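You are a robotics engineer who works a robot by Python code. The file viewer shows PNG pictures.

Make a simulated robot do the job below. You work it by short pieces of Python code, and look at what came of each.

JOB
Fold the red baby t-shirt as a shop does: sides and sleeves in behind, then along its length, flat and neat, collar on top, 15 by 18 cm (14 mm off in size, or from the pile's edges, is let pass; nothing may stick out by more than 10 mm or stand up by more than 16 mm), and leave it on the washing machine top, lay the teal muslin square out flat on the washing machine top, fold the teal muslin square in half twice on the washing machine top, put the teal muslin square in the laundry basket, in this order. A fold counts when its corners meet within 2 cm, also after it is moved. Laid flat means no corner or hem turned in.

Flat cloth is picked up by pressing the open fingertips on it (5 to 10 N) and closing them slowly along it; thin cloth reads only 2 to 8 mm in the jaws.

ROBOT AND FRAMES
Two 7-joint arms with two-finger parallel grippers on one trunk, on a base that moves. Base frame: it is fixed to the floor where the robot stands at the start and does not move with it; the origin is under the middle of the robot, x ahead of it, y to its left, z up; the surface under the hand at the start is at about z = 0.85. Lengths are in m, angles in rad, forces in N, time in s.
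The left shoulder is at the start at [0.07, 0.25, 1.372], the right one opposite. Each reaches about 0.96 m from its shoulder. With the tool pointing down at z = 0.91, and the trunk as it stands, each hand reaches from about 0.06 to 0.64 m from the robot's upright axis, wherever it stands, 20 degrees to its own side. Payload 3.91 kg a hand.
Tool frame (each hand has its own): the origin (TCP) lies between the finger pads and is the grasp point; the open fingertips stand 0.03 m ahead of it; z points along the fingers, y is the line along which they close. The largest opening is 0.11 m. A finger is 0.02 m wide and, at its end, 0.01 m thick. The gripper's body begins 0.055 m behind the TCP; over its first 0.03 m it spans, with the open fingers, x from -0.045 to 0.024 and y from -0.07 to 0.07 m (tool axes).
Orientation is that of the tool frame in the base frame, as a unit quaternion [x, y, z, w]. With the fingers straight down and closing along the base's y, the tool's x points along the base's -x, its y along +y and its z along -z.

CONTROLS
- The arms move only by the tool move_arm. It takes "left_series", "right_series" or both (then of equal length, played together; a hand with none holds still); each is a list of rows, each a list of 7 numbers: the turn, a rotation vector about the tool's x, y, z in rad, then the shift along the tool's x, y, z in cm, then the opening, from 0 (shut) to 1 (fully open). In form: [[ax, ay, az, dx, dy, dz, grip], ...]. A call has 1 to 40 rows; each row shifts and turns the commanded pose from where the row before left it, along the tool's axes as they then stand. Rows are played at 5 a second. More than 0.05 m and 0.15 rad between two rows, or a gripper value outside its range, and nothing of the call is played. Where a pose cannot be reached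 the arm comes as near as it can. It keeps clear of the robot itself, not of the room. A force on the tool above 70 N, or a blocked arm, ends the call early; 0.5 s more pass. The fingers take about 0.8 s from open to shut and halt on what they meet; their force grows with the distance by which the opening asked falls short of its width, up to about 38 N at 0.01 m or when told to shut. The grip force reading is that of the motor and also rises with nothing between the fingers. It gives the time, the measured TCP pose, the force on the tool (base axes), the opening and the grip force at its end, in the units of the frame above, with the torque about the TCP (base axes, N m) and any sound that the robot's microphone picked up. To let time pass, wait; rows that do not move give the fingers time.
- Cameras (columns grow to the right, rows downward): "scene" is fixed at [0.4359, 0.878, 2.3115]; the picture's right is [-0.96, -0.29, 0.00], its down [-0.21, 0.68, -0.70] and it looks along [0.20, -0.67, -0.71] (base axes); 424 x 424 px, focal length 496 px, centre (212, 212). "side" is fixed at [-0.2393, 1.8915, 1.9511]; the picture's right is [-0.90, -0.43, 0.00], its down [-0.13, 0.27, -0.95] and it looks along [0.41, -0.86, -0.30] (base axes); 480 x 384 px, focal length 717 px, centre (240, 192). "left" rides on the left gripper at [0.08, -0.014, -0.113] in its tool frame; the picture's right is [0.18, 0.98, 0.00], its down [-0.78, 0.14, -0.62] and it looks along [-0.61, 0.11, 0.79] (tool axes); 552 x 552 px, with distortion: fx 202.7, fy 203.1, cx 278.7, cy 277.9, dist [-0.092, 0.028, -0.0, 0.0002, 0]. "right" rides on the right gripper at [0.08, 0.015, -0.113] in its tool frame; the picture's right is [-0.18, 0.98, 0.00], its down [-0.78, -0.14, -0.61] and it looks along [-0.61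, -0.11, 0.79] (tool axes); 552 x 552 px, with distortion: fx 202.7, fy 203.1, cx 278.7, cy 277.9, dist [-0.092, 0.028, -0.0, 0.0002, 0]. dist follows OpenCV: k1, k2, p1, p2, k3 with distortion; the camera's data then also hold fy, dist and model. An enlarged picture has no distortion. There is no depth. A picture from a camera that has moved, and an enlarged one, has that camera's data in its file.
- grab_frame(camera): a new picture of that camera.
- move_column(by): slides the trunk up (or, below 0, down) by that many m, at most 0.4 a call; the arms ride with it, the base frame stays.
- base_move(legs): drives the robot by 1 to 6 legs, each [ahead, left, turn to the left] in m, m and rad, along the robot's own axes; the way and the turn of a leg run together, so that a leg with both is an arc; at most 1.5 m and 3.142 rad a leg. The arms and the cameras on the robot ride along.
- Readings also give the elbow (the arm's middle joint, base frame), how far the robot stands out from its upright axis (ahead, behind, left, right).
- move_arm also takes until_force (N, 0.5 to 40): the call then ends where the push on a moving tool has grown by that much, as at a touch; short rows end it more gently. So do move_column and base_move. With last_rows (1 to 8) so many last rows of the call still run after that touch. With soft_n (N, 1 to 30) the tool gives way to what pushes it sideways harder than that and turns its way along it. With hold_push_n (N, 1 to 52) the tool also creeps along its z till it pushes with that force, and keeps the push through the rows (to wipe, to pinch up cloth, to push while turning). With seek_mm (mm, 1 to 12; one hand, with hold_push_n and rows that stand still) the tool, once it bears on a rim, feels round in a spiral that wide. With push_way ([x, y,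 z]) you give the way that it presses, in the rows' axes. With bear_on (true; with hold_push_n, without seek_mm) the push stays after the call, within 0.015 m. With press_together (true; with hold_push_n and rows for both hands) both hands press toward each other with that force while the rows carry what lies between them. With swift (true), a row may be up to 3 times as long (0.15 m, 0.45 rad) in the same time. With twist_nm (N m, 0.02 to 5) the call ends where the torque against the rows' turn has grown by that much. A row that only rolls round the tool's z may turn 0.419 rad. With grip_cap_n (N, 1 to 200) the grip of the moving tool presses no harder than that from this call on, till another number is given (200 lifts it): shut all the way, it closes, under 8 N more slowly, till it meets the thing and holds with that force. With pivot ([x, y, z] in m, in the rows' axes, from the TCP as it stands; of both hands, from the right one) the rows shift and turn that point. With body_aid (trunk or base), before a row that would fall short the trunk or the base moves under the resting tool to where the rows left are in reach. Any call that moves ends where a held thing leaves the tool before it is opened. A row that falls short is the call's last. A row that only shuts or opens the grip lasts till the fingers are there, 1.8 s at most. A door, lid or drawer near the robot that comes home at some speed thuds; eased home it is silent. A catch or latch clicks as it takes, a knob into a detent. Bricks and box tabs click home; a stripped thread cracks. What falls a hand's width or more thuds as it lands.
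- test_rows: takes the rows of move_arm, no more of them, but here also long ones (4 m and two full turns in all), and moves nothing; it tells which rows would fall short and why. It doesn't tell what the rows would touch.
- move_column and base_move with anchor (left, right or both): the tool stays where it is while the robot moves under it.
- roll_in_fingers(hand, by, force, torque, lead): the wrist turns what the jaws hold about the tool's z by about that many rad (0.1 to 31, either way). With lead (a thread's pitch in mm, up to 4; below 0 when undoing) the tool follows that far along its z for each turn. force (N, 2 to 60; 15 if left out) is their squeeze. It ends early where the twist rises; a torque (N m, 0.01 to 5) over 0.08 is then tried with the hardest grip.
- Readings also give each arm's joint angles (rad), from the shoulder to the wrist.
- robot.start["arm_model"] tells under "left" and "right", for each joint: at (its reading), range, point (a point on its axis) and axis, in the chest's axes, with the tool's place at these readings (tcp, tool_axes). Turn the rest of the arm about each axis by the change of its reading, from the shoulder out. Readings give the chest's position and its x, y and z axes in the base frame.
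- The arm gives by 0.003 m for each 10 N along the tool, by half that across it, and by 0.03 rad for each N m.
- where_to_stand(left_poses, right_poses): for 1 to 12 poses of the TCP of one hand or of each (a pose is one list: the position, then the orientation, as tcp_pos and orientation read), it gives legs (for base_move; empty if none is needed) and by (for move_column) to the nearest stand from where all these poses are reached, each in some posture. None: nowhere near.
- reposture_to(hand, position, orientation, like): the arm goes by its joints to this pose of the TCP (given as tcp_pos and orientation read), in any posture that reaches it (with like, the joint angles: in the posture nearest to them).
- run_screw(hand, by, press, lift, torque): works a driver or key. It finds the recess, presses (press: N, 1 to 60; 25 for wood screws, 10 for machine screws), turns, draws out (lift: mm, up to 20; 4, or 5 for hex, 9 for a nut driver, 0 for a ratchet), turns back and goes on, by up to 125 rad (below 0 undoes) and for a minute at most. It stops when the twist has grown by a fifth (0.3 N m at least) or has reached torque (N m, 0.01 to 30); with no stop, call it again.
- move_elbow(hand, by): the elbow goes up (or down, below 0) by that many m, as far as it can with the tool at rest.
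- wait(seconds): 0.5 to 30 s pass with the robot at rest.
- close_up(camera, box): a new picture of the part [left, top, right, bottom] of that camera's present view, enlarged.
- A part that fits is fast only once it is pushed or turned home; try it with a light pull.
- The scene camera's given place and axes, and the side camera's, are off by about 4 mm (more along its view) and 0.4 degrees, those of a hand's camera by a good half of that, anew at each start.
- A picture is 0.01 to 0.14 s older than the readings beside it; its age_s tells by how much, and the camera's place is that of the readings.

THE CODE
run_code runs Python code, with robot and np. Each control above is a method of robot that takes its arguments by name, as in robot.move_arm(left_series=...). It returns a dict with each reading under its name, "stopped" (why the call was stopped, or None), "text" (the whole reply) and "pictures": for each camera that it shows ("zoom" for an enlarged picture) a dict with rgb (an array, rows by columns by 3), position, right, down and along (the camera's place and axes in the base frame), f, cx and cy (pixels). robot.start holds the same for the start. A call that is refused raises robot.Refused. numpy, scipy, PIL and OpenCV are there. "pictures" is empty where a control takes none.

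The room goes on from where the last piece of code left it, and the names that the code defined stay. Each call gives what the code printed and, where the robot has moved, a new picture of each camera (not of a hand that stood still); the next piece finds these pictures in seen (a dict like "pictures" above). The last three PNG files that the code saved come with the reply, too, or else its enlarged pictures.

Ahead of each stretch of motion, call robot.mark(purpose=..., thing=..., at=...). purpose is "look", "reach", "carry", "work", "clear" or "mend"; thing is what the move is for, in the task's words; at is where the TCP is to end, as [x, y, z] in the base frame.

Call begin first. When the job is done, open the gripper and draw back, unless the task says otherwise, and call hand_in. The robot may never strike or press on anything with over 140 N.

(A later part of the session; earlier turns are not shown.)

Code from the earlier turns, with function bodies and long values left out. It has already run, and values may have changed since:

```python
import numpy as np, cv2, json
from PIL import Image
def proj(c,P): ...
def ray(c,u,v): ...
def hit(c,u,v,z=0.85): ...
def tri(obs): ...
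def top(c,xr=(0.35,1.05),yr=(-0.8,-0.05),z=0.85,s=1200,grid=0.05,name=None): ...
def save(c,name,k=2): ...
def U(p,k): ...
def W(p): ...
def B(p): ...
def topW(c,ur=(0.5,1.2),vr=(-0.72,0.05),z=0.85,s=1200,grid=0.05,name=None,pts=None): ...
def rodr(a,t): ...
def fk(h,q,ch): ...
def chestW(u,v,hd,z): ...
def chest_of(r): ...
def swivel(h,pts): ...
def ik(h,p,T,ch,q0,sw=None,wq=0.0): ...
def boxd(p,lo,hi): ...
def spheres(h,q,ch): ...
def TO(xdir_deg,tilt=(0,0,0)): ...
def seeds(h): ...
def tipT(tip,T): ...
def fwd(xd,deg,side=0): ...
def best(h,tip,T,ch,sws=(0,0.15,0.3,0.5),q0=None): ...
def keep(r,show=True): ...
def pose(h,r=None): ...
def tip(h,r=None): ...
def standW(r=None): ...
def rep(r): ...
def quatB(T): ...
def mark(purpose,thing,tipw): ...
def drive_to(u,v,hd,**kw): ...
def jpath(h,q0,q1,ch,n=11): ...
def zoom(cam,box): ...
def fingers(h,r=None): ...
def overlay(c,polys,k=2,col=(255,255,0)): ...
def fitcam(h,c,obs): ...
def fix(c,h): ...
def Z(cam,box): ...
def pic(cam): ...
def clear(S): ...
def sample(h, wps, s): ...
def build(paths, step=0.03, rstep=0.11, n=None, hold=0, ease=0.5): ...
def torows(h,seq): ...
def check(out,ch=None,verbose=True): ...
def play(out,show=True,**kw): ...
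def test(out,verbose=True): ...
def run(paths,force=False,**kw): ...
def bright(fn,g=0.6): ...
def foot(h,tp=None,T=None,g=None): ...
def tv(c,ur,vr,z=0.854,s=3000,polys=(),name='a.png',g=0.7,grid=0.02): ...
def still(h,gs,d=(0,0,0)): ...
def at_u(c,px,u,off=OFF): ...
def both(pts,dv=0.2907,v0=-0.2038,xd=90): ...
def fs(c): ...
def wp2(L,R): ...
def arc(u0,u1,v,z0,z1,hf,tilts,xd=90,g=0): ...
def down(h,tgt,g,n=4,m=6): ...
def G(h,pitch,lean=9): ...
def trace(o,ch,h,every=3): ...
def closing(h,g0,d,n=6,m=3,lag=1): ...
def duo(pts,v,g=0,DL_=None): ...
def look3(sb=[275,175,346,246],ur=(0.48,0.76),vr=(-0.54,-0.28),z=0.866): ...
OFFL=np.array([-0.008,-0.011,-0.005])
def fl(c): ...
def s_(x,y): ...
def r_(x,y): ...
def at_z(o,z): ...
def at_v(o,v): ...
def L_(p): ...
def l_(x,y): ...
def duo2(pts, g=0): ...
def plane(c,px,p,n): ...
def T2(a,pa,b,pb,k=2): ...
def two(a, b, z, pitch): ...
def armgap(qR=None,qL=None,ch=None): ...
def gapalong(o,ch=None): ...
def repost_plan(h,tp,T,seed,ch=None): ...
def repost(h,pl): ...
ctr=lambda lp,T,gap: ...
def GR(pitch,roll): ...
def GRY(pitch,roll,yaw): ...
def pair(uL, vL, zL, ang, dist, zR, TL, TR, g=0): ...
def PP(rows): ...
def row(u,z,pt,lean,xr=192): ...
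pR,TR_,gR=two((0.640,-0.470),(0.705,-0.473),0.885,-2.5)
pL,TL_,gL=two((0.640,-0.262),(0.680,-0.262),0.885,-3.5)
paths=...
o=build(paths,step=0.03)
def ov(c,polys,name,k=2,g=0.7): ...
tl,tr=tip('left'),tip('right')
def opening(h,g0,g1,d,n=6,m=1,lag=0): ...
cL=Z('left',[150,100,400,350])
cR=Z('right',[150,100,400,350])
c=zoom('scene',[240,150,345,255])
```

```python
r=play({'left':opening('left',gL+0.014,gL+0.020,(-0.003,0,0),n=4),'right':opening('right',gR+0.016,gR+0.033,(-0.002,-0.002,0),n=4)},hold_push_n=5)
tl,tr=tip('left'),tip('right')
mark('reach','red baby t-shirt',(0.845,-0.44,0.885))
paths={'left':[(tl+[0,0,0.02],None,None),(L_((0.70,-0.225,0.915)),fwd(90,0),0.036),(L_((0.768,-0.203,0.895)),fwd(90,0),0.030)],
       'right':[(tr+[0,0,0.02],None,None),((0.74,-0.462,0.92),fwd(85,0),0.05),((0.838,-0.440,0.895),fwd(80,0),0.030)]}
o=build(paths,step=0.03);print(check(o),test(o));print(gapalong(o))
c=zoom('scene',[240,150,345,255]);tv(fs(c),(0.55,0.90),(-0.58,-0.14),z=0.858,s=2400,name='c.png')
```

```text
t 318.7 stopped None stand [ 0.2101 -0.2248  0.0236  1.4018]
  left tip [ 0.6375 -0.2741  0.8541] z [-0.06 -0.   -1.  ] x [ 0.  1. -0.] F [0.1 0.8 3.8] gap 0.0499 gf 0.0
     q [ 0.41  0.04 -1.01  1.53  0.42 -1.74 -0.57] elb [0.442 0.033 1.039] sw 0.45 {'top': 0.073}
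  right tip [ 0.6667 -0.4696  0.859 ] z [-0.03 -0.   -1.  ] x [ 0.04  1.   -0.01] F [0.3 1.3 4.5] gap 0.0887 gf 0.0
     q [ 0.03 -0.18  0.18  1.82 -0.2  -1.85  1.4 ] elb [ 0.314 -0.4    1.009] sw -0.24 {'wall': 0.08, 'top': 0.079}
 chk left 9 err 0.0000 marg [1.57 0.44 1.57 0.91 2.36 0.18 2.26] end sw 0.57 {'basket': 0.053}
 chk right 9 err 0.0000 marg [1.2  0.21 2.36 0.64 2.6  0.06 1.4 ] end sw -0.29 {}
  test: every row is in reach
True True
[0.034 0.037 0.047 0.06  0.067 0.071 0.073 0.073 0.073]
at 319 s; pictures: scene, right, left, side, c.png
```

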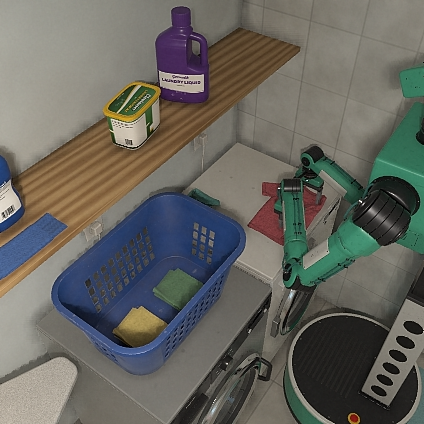

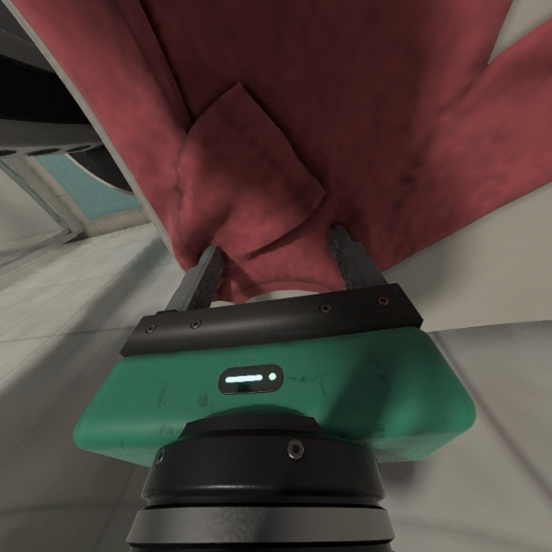

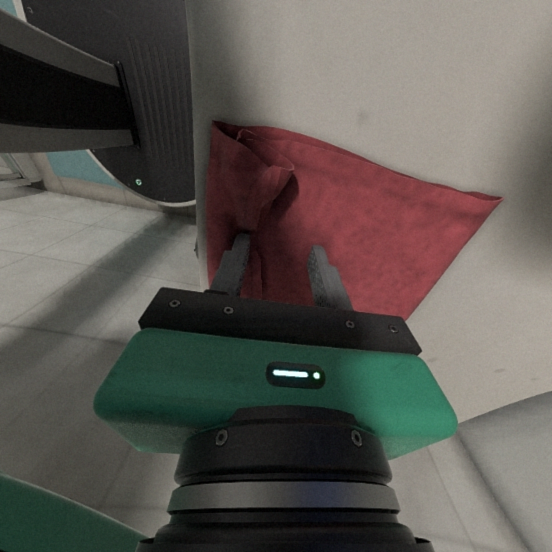

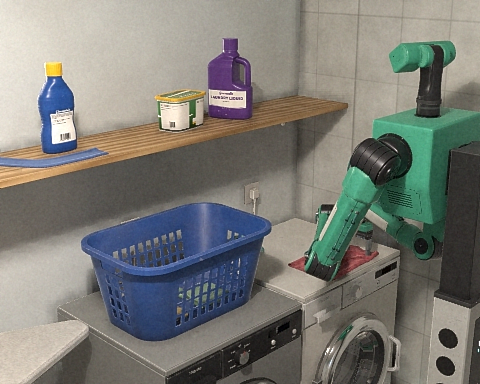

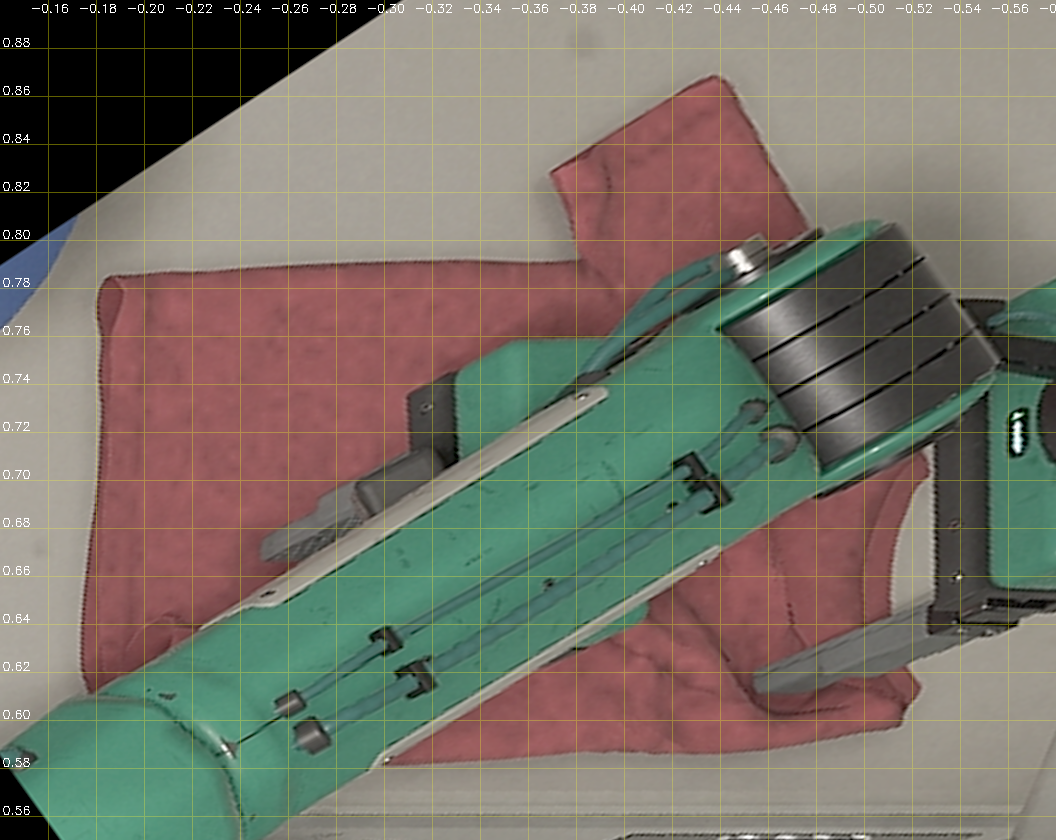

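```python
import linecache
fn=run.__code__.co_filename;print(fn)
ks=[k for k in linecache.cache if not k.startswith('/usr') and not k.endswith('.py')]
print(len(ks),ks[:5],ks[-5:])
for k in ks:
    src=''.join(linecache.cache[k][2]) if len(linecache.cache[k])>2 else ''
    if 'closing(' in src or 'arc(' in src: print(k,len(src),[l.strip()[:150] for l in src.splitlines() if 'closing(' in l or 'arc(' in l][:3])
```

```text
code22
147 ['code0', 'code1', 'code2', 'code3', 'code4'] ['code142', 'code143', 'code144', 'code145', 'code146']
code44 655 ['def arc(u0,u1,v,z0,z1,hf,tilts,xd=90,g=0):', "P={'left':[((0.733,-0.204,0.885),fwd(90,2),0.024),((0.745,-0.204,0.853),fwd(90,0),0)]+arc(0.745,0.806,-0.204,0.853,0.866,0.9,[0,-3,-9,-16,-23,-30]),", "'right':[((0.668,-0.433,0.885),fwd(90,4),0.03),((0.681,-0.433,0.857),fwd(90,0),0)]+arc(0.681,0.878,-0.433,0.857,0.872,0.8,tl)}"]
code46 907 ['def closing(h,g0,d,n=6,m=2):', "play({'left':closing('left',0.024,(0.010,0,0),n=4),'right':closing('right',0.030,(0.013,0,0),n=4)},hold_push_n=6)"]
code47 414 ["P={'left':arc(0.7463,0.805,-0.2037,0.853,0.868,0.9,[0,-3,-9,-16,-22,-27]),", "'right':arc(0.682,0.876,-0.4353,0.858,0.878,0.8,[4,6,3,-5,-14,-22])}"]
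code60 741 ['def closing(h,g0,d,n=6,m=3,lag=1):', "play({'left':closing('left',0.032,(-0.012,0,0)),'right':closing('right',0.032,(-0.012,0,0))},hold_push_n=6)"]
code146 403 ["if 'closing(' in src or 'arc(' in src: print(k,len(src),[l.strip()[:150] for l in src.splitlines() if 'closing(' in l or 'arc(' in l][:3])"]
at 319 s; pictures: none, as the robot has not moved
```

```python
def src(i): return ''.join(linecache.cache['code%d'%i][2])
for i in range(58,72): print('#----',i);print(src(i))
```

```text
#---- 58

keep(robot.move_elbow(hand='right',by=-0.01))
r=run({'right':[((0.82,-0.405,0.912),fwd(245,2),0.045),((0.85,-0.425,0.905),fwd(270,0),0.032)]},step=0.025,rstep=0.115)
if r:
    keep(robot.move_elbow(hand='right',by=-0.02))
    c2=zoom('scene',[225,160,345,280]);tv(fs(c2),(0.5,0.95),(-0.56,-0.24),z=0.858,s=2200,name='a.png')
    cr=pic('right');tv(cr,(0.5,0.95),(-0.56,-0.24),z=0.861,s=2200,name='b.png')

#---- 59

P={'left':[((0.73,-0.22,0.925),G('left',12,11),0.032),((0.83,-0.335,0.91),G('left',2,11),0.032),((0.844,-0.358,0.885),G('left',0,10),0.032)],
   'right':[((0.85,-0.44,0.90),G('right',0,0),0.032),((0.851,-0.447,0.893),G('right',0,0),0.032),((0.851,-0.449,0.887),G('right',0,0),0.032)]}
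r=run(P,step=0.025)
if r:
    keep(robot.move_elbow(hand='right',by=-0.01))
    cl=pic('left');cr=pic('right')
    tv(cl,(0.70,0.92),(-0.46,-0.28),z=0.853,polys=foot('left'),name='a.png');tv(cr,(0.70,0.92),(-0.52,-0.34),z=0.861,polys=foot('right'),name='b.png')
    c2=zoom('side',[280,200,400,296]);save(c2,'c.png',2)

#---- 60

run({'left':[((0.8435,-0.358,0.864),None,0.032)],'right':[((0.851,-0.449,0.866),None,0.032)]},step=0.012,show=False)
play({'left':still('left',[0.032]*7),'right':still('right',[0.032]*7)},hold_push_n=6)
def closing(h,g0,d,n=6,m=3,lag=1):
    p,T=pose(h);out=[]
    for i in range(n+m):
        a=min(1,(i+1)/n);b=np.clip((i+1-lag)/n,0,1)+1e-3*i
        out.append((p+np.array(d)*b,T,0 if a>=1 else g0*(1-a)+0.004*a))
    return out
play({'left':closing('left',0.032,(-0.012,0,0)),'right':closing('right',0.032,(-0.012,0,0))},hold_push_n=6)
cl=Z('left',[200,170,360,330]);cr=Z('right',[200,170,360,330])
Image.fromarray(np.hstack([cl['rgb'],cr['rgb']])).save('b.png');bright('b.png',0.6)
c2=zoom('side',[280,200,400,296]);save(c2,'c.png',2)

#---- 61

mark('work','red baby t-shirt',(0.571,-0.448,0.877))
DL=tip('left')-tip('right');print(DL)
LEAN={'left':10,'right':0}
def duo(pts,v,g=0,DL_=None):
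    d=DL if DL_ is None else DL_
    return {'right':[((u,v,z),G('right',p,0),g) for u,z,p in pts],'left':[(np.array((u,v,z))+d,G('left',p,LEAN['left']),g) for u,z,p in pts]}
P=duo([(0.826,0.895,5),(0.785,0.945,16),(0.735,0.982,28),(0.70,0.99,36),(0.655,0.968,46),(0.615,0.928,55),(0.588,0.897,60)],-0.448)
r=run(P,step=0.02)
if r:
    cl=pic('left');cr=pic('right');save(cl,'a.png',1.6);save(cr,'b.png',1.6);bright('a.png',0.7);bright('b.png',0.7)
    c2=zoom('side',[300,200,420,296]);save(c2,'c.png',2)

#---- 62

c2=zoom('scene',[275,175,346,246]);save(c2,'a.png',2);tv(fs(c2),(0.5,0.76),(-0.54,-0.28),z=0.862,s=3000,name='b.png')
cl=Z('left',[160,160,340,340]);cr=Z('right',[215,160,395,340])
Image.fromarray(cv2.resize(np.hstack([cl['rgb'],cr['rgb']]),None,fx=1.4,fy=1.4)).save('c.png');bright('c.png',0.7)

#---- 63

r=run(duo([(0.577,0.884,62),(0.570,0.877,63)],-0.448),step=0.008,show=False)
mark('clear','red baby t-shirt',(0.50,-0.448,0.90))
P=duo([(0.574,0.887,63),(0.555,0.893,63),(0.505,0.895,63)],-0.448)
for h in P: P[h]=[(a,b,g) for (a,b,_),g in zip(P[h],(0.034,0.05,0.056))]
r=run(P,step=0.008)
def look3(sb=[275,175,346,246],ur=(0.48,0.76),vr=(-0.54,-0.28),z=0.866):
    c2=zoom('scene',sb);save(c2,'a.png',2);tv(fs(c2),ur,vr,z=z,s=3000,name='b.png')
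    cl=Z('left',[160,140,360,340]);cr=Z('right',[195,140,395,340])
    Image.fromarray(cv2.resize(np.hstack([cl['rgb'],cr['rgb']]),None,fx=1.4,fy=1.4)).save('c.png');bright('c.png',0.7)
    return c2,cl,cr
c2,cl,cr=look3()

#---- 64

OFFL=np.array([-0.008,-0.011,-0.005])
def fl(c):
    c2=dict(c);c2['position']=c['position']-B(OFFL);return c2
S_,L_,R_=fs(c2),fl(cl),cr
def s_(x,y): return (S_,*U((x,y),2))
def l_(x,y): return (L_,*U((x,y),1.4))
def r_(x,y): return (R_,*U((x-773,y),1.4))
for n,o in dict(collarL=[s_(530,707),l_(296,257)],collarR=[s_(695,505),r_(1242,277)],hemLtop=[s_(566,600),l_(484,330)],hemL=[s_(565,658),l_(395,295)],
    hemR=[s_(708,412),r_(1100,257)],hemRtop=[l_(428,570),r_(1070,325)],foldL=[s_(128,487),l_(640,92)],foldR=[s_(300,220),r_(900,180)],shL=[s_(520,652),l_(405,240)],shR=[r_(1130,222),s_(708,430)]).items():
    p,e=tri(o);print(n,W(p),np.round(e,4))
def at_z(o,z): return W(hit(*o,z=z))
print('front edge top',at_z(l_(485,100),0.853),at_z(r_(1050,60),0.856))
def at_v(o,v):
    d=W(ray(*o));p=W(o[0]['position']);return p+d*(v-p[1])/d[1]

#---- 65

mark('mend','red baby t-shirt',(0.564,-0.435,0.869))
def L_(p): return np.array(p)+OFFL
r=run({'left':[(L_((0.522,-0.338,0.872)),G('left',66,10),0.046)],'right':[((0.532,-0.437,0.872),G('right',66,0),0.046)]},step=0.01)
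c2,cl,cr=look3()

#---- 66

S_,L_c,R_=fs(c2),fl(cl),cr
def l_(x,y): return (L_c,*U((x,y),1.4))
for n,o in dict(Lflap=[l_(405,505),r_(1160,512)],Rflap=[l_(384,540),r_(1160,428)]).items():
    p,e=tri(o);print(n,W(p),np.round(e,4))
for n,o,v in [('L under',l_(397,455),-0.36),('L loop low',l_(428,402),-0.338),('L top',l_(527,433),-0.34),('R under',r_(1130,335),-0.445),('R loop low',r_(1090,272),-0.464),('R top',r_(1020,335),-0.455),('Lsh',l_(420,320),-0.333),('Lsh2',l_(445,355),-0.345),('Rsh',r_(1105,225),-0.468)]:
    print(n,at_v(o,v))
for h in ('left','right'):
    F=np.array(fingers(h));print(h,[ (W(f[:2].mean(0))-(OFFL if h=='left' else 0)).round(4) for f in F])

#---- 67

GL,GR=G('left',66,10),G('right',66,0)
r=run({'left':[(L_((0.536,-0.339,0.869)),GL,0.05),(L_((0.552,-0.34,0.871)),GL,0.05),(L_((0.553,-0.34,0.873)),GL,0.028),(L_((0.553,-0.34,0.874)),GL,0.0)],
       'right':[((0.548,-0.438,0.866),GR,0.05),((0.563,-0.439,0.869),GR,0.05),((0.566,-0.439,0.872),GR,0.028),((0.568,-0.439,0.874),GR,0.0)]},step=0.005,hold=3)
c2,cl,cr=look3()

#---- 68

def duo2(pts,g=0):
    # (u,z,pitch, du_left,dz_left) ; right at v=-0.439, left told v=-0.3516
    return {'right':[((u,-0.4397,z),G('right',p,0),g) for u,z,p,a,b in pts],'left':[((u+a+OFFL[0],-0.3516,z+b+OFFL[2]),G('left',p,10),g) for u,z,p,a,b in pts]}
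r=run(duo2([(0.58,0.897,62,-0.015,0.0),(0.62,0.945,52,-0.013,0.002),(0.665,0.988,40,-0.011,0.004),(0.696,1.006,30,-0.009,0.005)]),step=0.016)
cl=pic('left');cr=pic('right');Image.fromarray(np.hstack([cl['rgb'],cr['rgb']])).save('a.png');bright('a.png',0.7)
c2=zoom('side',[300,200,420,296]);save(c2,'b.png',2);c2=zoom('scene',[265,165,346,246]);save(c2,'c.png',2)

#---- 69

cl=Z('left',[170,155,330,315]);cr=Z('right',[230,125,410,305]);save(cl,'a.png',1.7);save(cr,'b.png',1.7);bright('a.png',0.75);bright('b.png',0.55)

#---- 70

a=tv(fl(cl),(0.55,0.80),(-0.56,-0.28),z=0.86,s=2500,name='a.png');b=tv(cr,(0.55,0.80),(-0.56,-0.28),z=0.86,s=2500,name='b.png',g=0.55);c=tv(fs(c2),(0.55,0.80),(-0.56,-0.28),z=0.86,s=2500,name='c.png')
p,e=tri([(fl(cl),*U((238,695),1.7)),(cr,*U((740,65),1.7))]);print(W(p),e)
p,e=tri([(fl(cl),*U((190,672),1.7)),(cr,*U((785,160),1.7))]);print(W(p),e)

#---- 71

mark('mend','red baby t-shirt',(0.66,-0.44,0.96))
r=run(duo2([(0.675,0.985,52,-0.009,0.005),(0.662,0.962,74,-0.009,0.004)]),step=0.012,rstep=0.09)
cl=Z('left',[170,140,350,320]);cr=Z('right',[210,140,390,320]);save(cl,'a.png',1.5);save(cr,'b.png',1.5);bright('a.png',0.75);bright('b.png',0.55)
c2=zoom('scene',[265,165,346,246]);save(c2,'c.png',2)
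at 319 s; pictures: none, as the robot has not moved
```

```python
tl,tr=tip('left'),tip('right')
mark('reach','red baby t-shirt',(0.843,-0.436,0.857))
TV=fwd(90,0)
paths={'left':[(tl+[0.002,0,0.022],None,None),(L_((0.70,-0.228,0.91)),TV,0.036),(L_((0.766,-0.200,0.884)),TV,0.024)],
       'right':[(tr+[0.002,0,0.022],None,None),((0.75,-0.457,0.915),TV,0.05),((0.843,-0.436,0.884),TV,0.026)]}
r=run(paths,step=0.025)
cl=Z('left',[120,120,450,450]);cr=Z('right',[100,60,470,430])
tv(fl(cl),(0.56,0.82),(-0.32,-0.14),z=0.857,polys=[[np.array(p)-OFFL for p in P] for P in foot('left')],name='a.png');tv(cr,(0.66,0.92),(-0.54,-0.32),z=0.857,polys=foot('right'),name='b.png');
c=zoom('scene',[240,150,345,255]);tv(fs(c),(0.55,0.90),(-0.58,-0.14),z=0.858,s=2400,name='c.png')
```

```text
chk left 11 err 0.0000 marg [1.57 0.44 1.57 0.92 2.36 0.19 2.26] end sw 0.58 {'basket': 0.055}
 chk right 11 err 0.0000 marg [1.2  0.22 2.39 0.66 2.64 0.06 1.53] end sw -0.24 {}
t 322.0 stopped None stand [ 0.2101 -0.2248  0.0236  1.4015]
  left tip [ 0.7572 -0.2104  0.877 ] z [-0.01  0.01 -1.  ] x [-0.    1.    0.01] F [-0.6  0.5  0.5] gap 0.0229 gf 0.0
     q [ 0.58  0.1  -0.91  1.39  0.5  -1.69 -0.74] elb [0.5   0.057 1.074] sw 0.58 {'basket': 0.054}
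  right tip [ 0.8423 -0.4385  0.8801] z [-0.01  0.   -1.  ] x [0.01 1.   0.  ] F [-0.3  0.5  0.3] gap 0.0255 gf 0.1
     q [ 0.46 -0.16  0.18  1.33 -0.22 -1.76  1.47] elb [ 0.474 -0.405  1.055] sw -0.25 {'wall': 0.08}
at 322 s; pictures: scene, right, left, side, a.png, b.png, c.png
```

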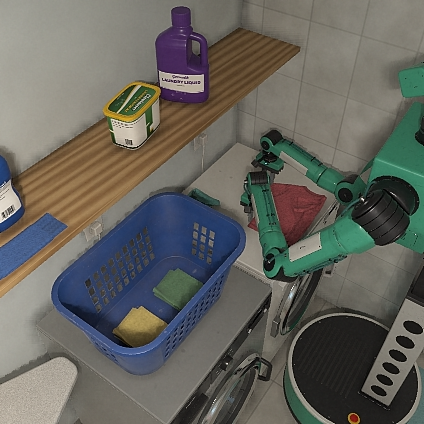

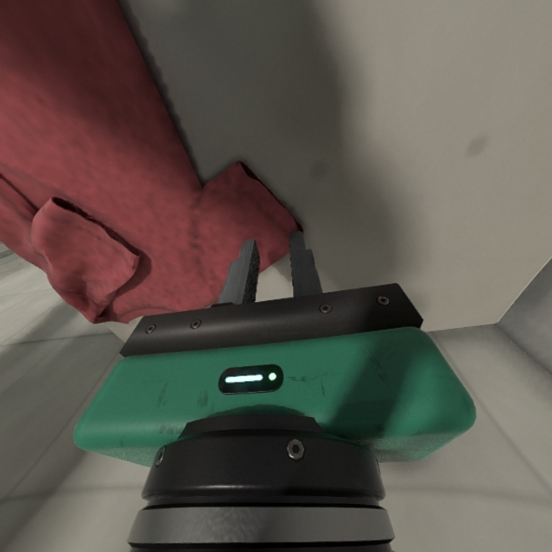

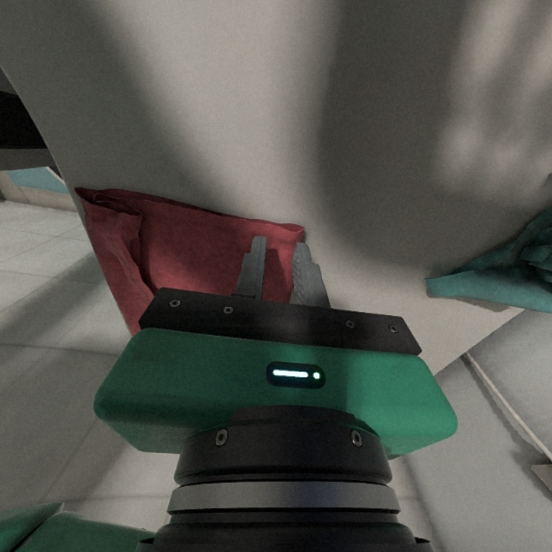

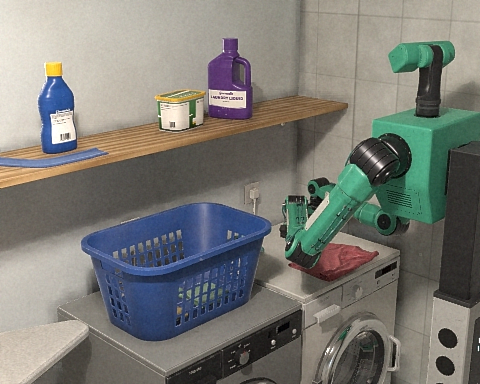

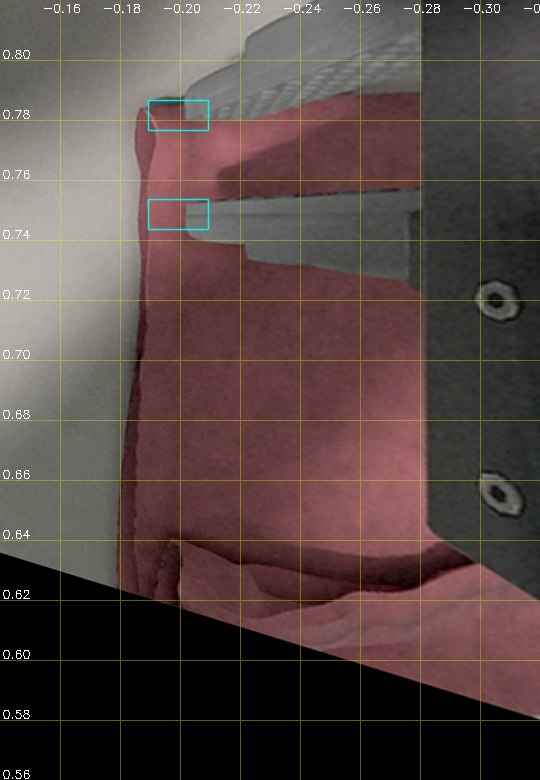

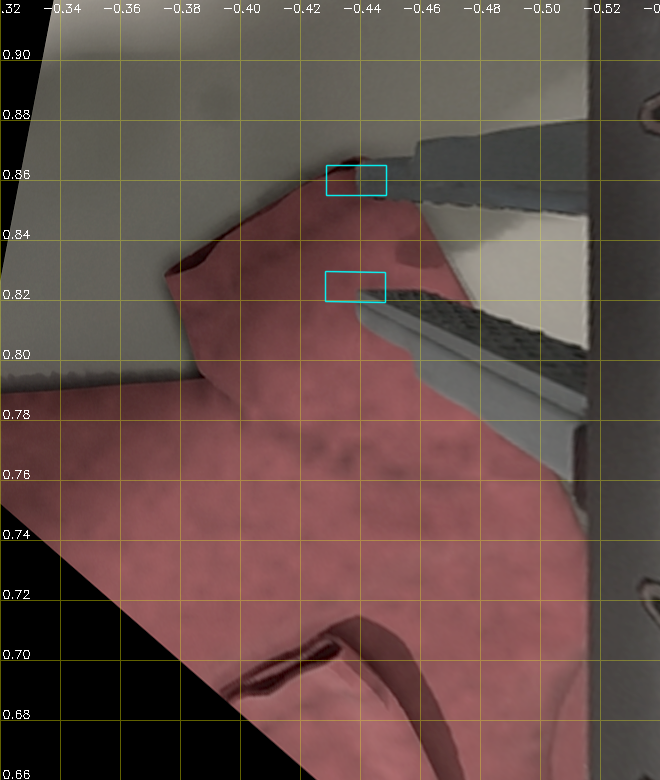

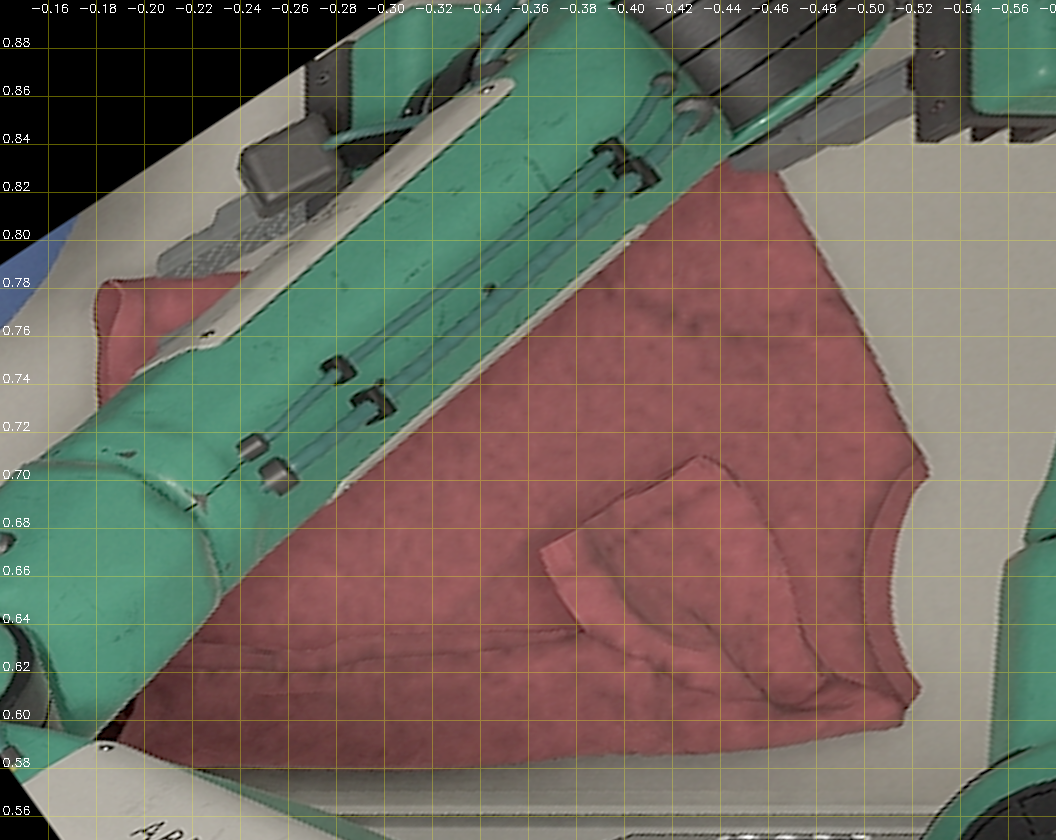

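```python
tl,tr=tip('left'),tip('right')
run({'left':[((0.7575,-0.2125,0.854),TV,0.024)],'right':[((0.842,-0.436,0.858),TV,0.026)]},step=0.012,show=False)
play({'left':still('left',[0.024]*6),'right':still('right',[0.026]*6)},hold_push_n=6)
play({'left':closing('left',0.024,(-0.010,0,0),n=4,m=3),'right':closing('right',0.026,(-0.011,0,0),n=4,m=3)},hold_push_n=6)
cl=Z('left',[200,170,360,330]);cr=Z('right',[200,170,360,330])
Image.fromarray(np.hstack([cl['rgb'],cr['rgb']])).save('b.png');bright('b.png',0.6)
```

```text
chk left 3 err 0.0000 marg [1.72 0.48 1.65 1.16 2.36 0.34 2.25] end sw 0.58 {'basket': 0.055}
 chk right 3 err 0.0000 marg [1.6  0.24 2.39 1.22 2.64 0.28 1.52] end sw -0.25 {}
t 324.5 stopped None stand [ 0.2101 -0.2248  0.0236  1.4016]
  left tip [ 0.7572 -0.2126  0.8517] z [-0. -0. -1.] x [-0.  1. -0.] F [0.6 0.4 4.4] gap 0.0229 gf 0.0
     q [ 0.56  0.09 -0.92  1.33  0.49 -1.62 -0.75] elb [0.495 0.053 1.07 ] sw 0.58 {'basket': 0.061, 'top': 0.074}
  right tip [ 0.8421 -0.436   0.858 ] z [ 0. -0. -1.] x [-0.01  1.   -0.  ] F [-0.5 -0.3  6.8] gap 0.0255 gf 0.1
     q [ 0.44 -0.16  0.17  1.28 -0.22 -1.69  1.47] elb [ 0.471 -0.406  1.054] sw -0.25 {'wall': 0.08, 'top': 0.08}
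t 326.4 stopped None stand [ 0.2101 -0.2248  0.0236  1.4016]
  left tip [ 0.7477 -0.2125  0.8519] z [ 0. -0. -1.] x [ 0.  1. -0.] F [ 0.4 -0.6  4.6] gap 0.0026 gf 8.3
     q [ 0.55  0.1  -0.92  1.36  0.48 -1.63 -0.74] elb [0.489 0.057 1.067] sw 0.58 {'basket': 0.064, 'top': 0.074}
  right tip [ 0.8319 -0.4358  0.8578] z [-0.   -0.01 -1.  ] x [-0.01  1.   -0.01] F [0.9 0.2 6. ] gap 0.0017 gf 8.0
     q [ 0.42 -0.17  0.17  1.32 -0.23 -1.7   1.47] elb [ 0.461 -0.404  1.049] sw -0.26 {'wall': 0.08}
at 326 s; pictures: scene, right, left, side, b.png
```

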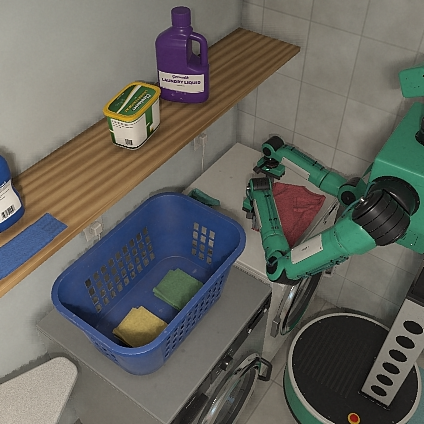

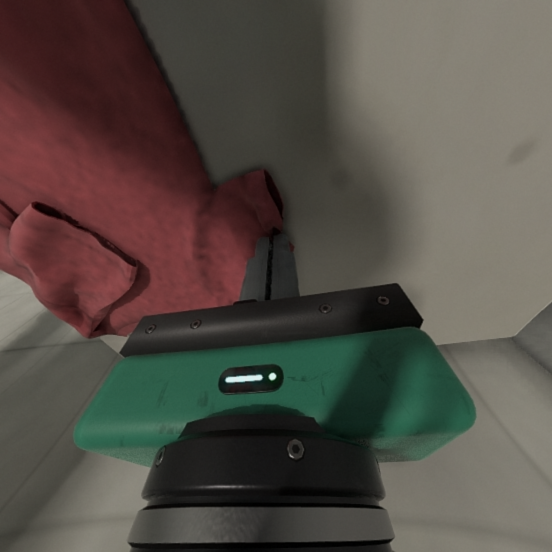

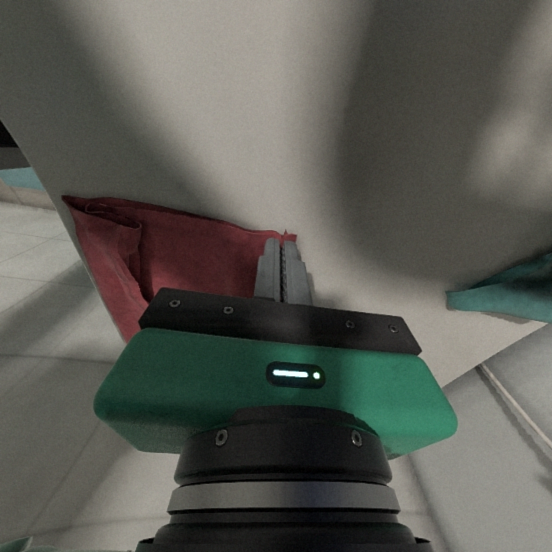

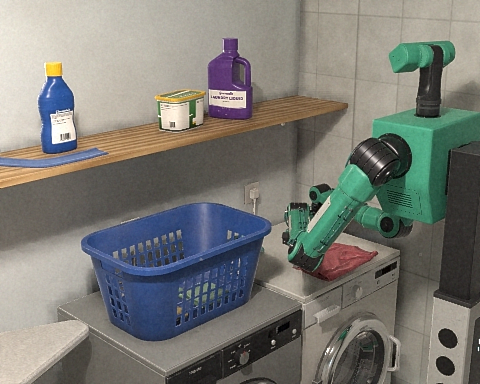

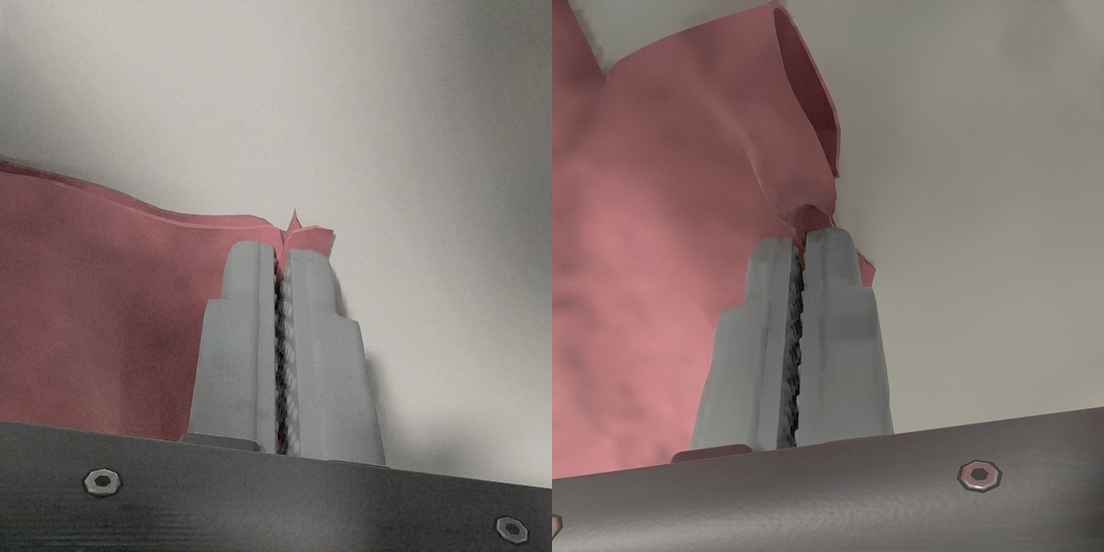

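```python
keep(robot.wait(seconds=0.5))
cl=Z('left',[240,195,330,285]);cr=Z('right',[230,185,320,275])
Image.fromarray(np.hstack([cl['rgb'],cr['rgb']])).save('b.png');bright('b.png',0.6)
c=zoom('scene',[240,150,345,255]);tv(fs(c),(0.55,0.90),(-0.58,-0.14),z=0.858,s=2400,name='c.png')
```

```text
t 326.9 stopped None stand [ 0.2101 -0.2248  0.0236  1.4016]
  left tip [ 0.7477 -0.2126  0.852 ] z [ 0. -0. -1.] x [ 0.  1. -0.] F [ 0.7 -0.3  4.5] gap 0.0026 gf 7.8
     q [ 0.55  0.1  -0.92  1.36  0.48 -1.63 -0.74] elb [0.489 0.057 1.067] sw 0.58 {'basket': 0.064, 'top': 0.074}
  right tip [ 0.8318 -0.4358  0.8578] z [-0.   -0.01 -1.  ] x [-0.01  1.   -0.01] F [0.9 0.1 5.6] gap 0.0017 gf 7.6
     q [ 0.42 -0.17  0.17  1.32 -0.23 -1.7   1.47] elb [ 0.461 -0.404  1.049] sw -0.26 {'wall': 0.08}
at 327 s; pictures: scene, side, b.png, c.png
```

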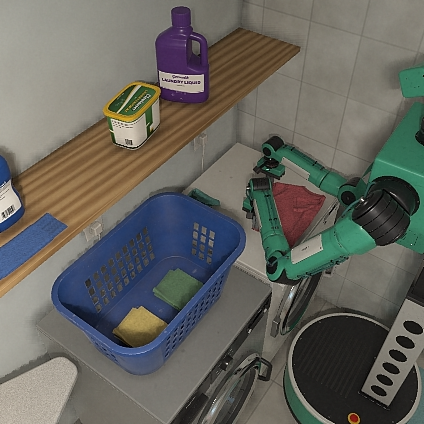

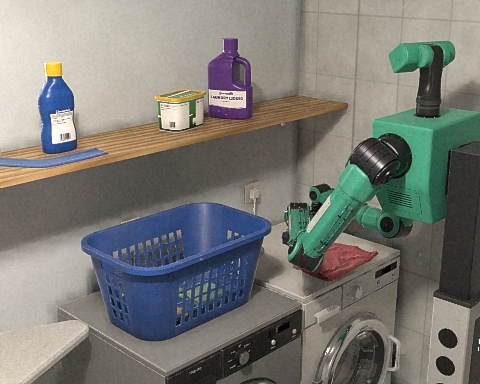

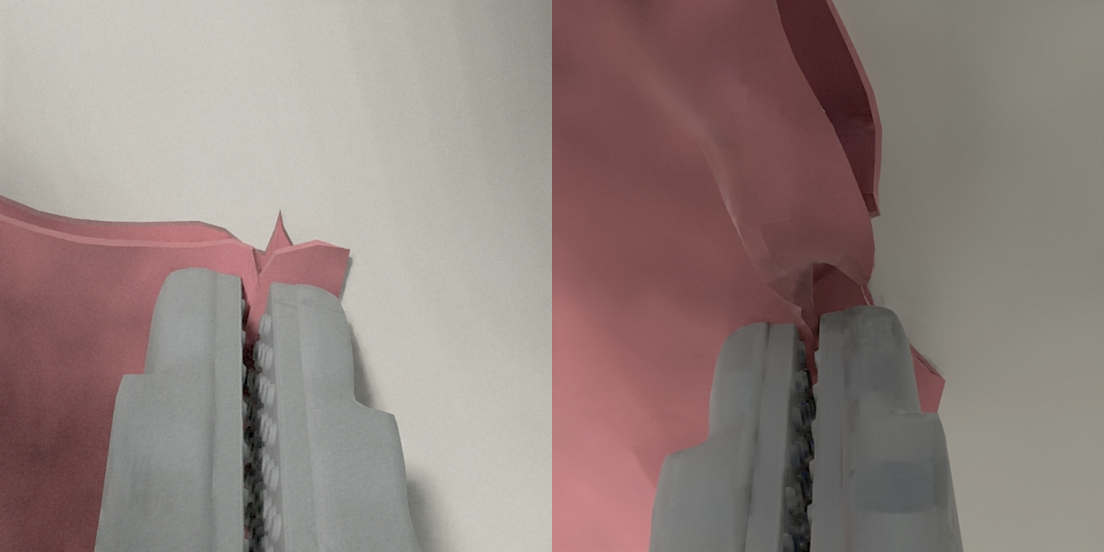

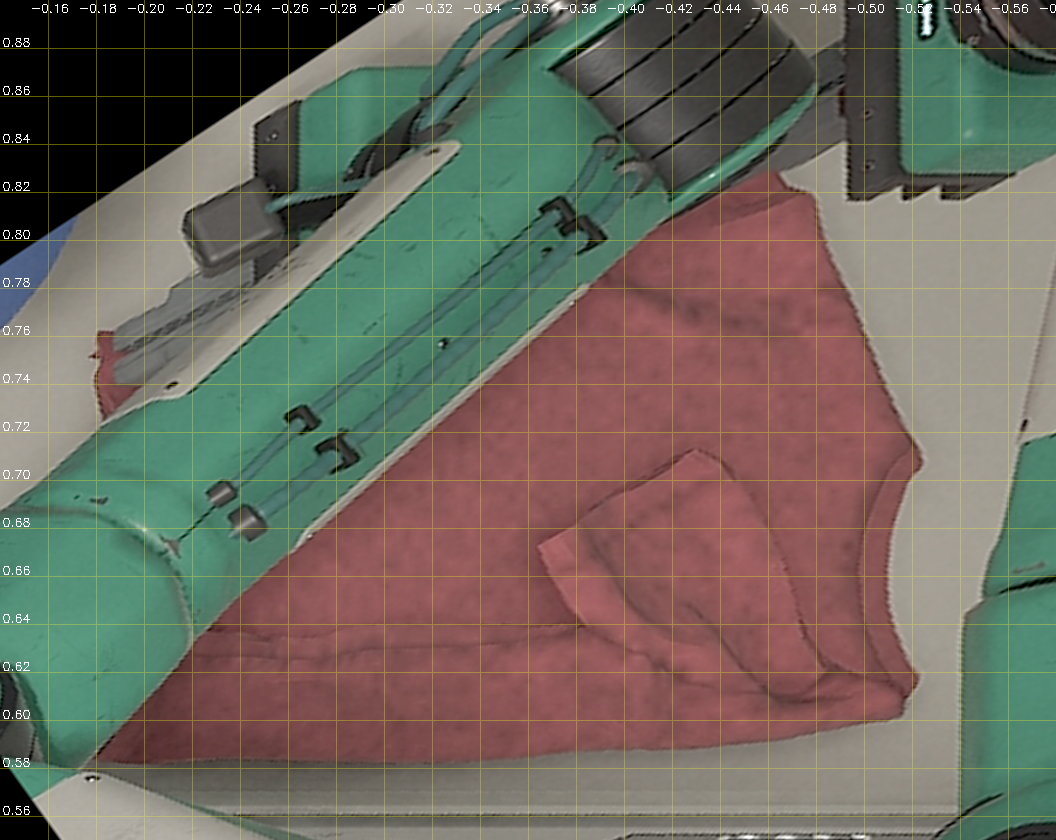

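```python
mark('work','red baby t-shirt',(0.662,-0.436,0.880))
P={'left':arc(0.7477,0.7045,-0.2128,0.853,0.868,0.95,[0,3,9,16,22,27]),
   'right':arc(0.832,0.662,-0.4365,0.858,0.882,0.8,[-2,0,4,10,17,24])}
r=run(P,step=0.016)
cl=pic('left');cr=pic('right')
a=tv(fl(cl),(0.56,0.80),(-0.32,-0.14),z=0.858,name='a.png');b=tv(cr,(0.56,0.80),(-0.56,-0.30),z=0.860,name='b.png');Image.fromarray(np.hstack([a,b])).save('a.png')
c=zoom('scene',[240,150,345,255]);tv(fs(c),(0.55,0.90),(-0.58,-0.14),z=0.858,s=2400,name='b.png')
c2=zoom('side',[280,200,400,296]);save(c2,'c.png',2)
```

```text
chk left 18 err 0.0000 marg [1.53 0.49 1.47 0.79 2.38 0.34 2.26] end sw 0.59 {'basket': 0.063, 'top': 0.057}
 chk right 18 err 0.0000 marg [0.92 0.16 2.39 0.44 2.62 0.08 1.53] end sw -0.31 {}
t 330.9 stopped None stand [ 0.2101 -0.2248  0.0236  1.4014]
  left tip [ 0.7034 -0.2131  0.8655] z [ 0.45 -0.   -0.89] x [-0.  1. -0.] F [0.1 0.8 0.5] gap 0.0026 gf 7.2
     q [ 0.38  0.24 -1.1   1.73  0.02 -1.46 -0.48] elb [0.422 0.11  1.039] sw 0.59 {'top': 0.057}
  right tip [ 0.6607 -0.4361  0.8803] z [ 0.4   0.01 -0.92] x [0.   1.   0.01] F [ 0.2 -0.5 -0.1] gap 0.0017 gf 7.3
     q [-0.24 -0.18  0.05  2.07 -0.12 -1.39  1.46] elb [ 0.207 -0.401  1.015] sw -0.25 {'wall': 0.08, 'top': 0.075}
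at 331 s; pictures: scene, right, left, side, a.png, b.png, c.png
```

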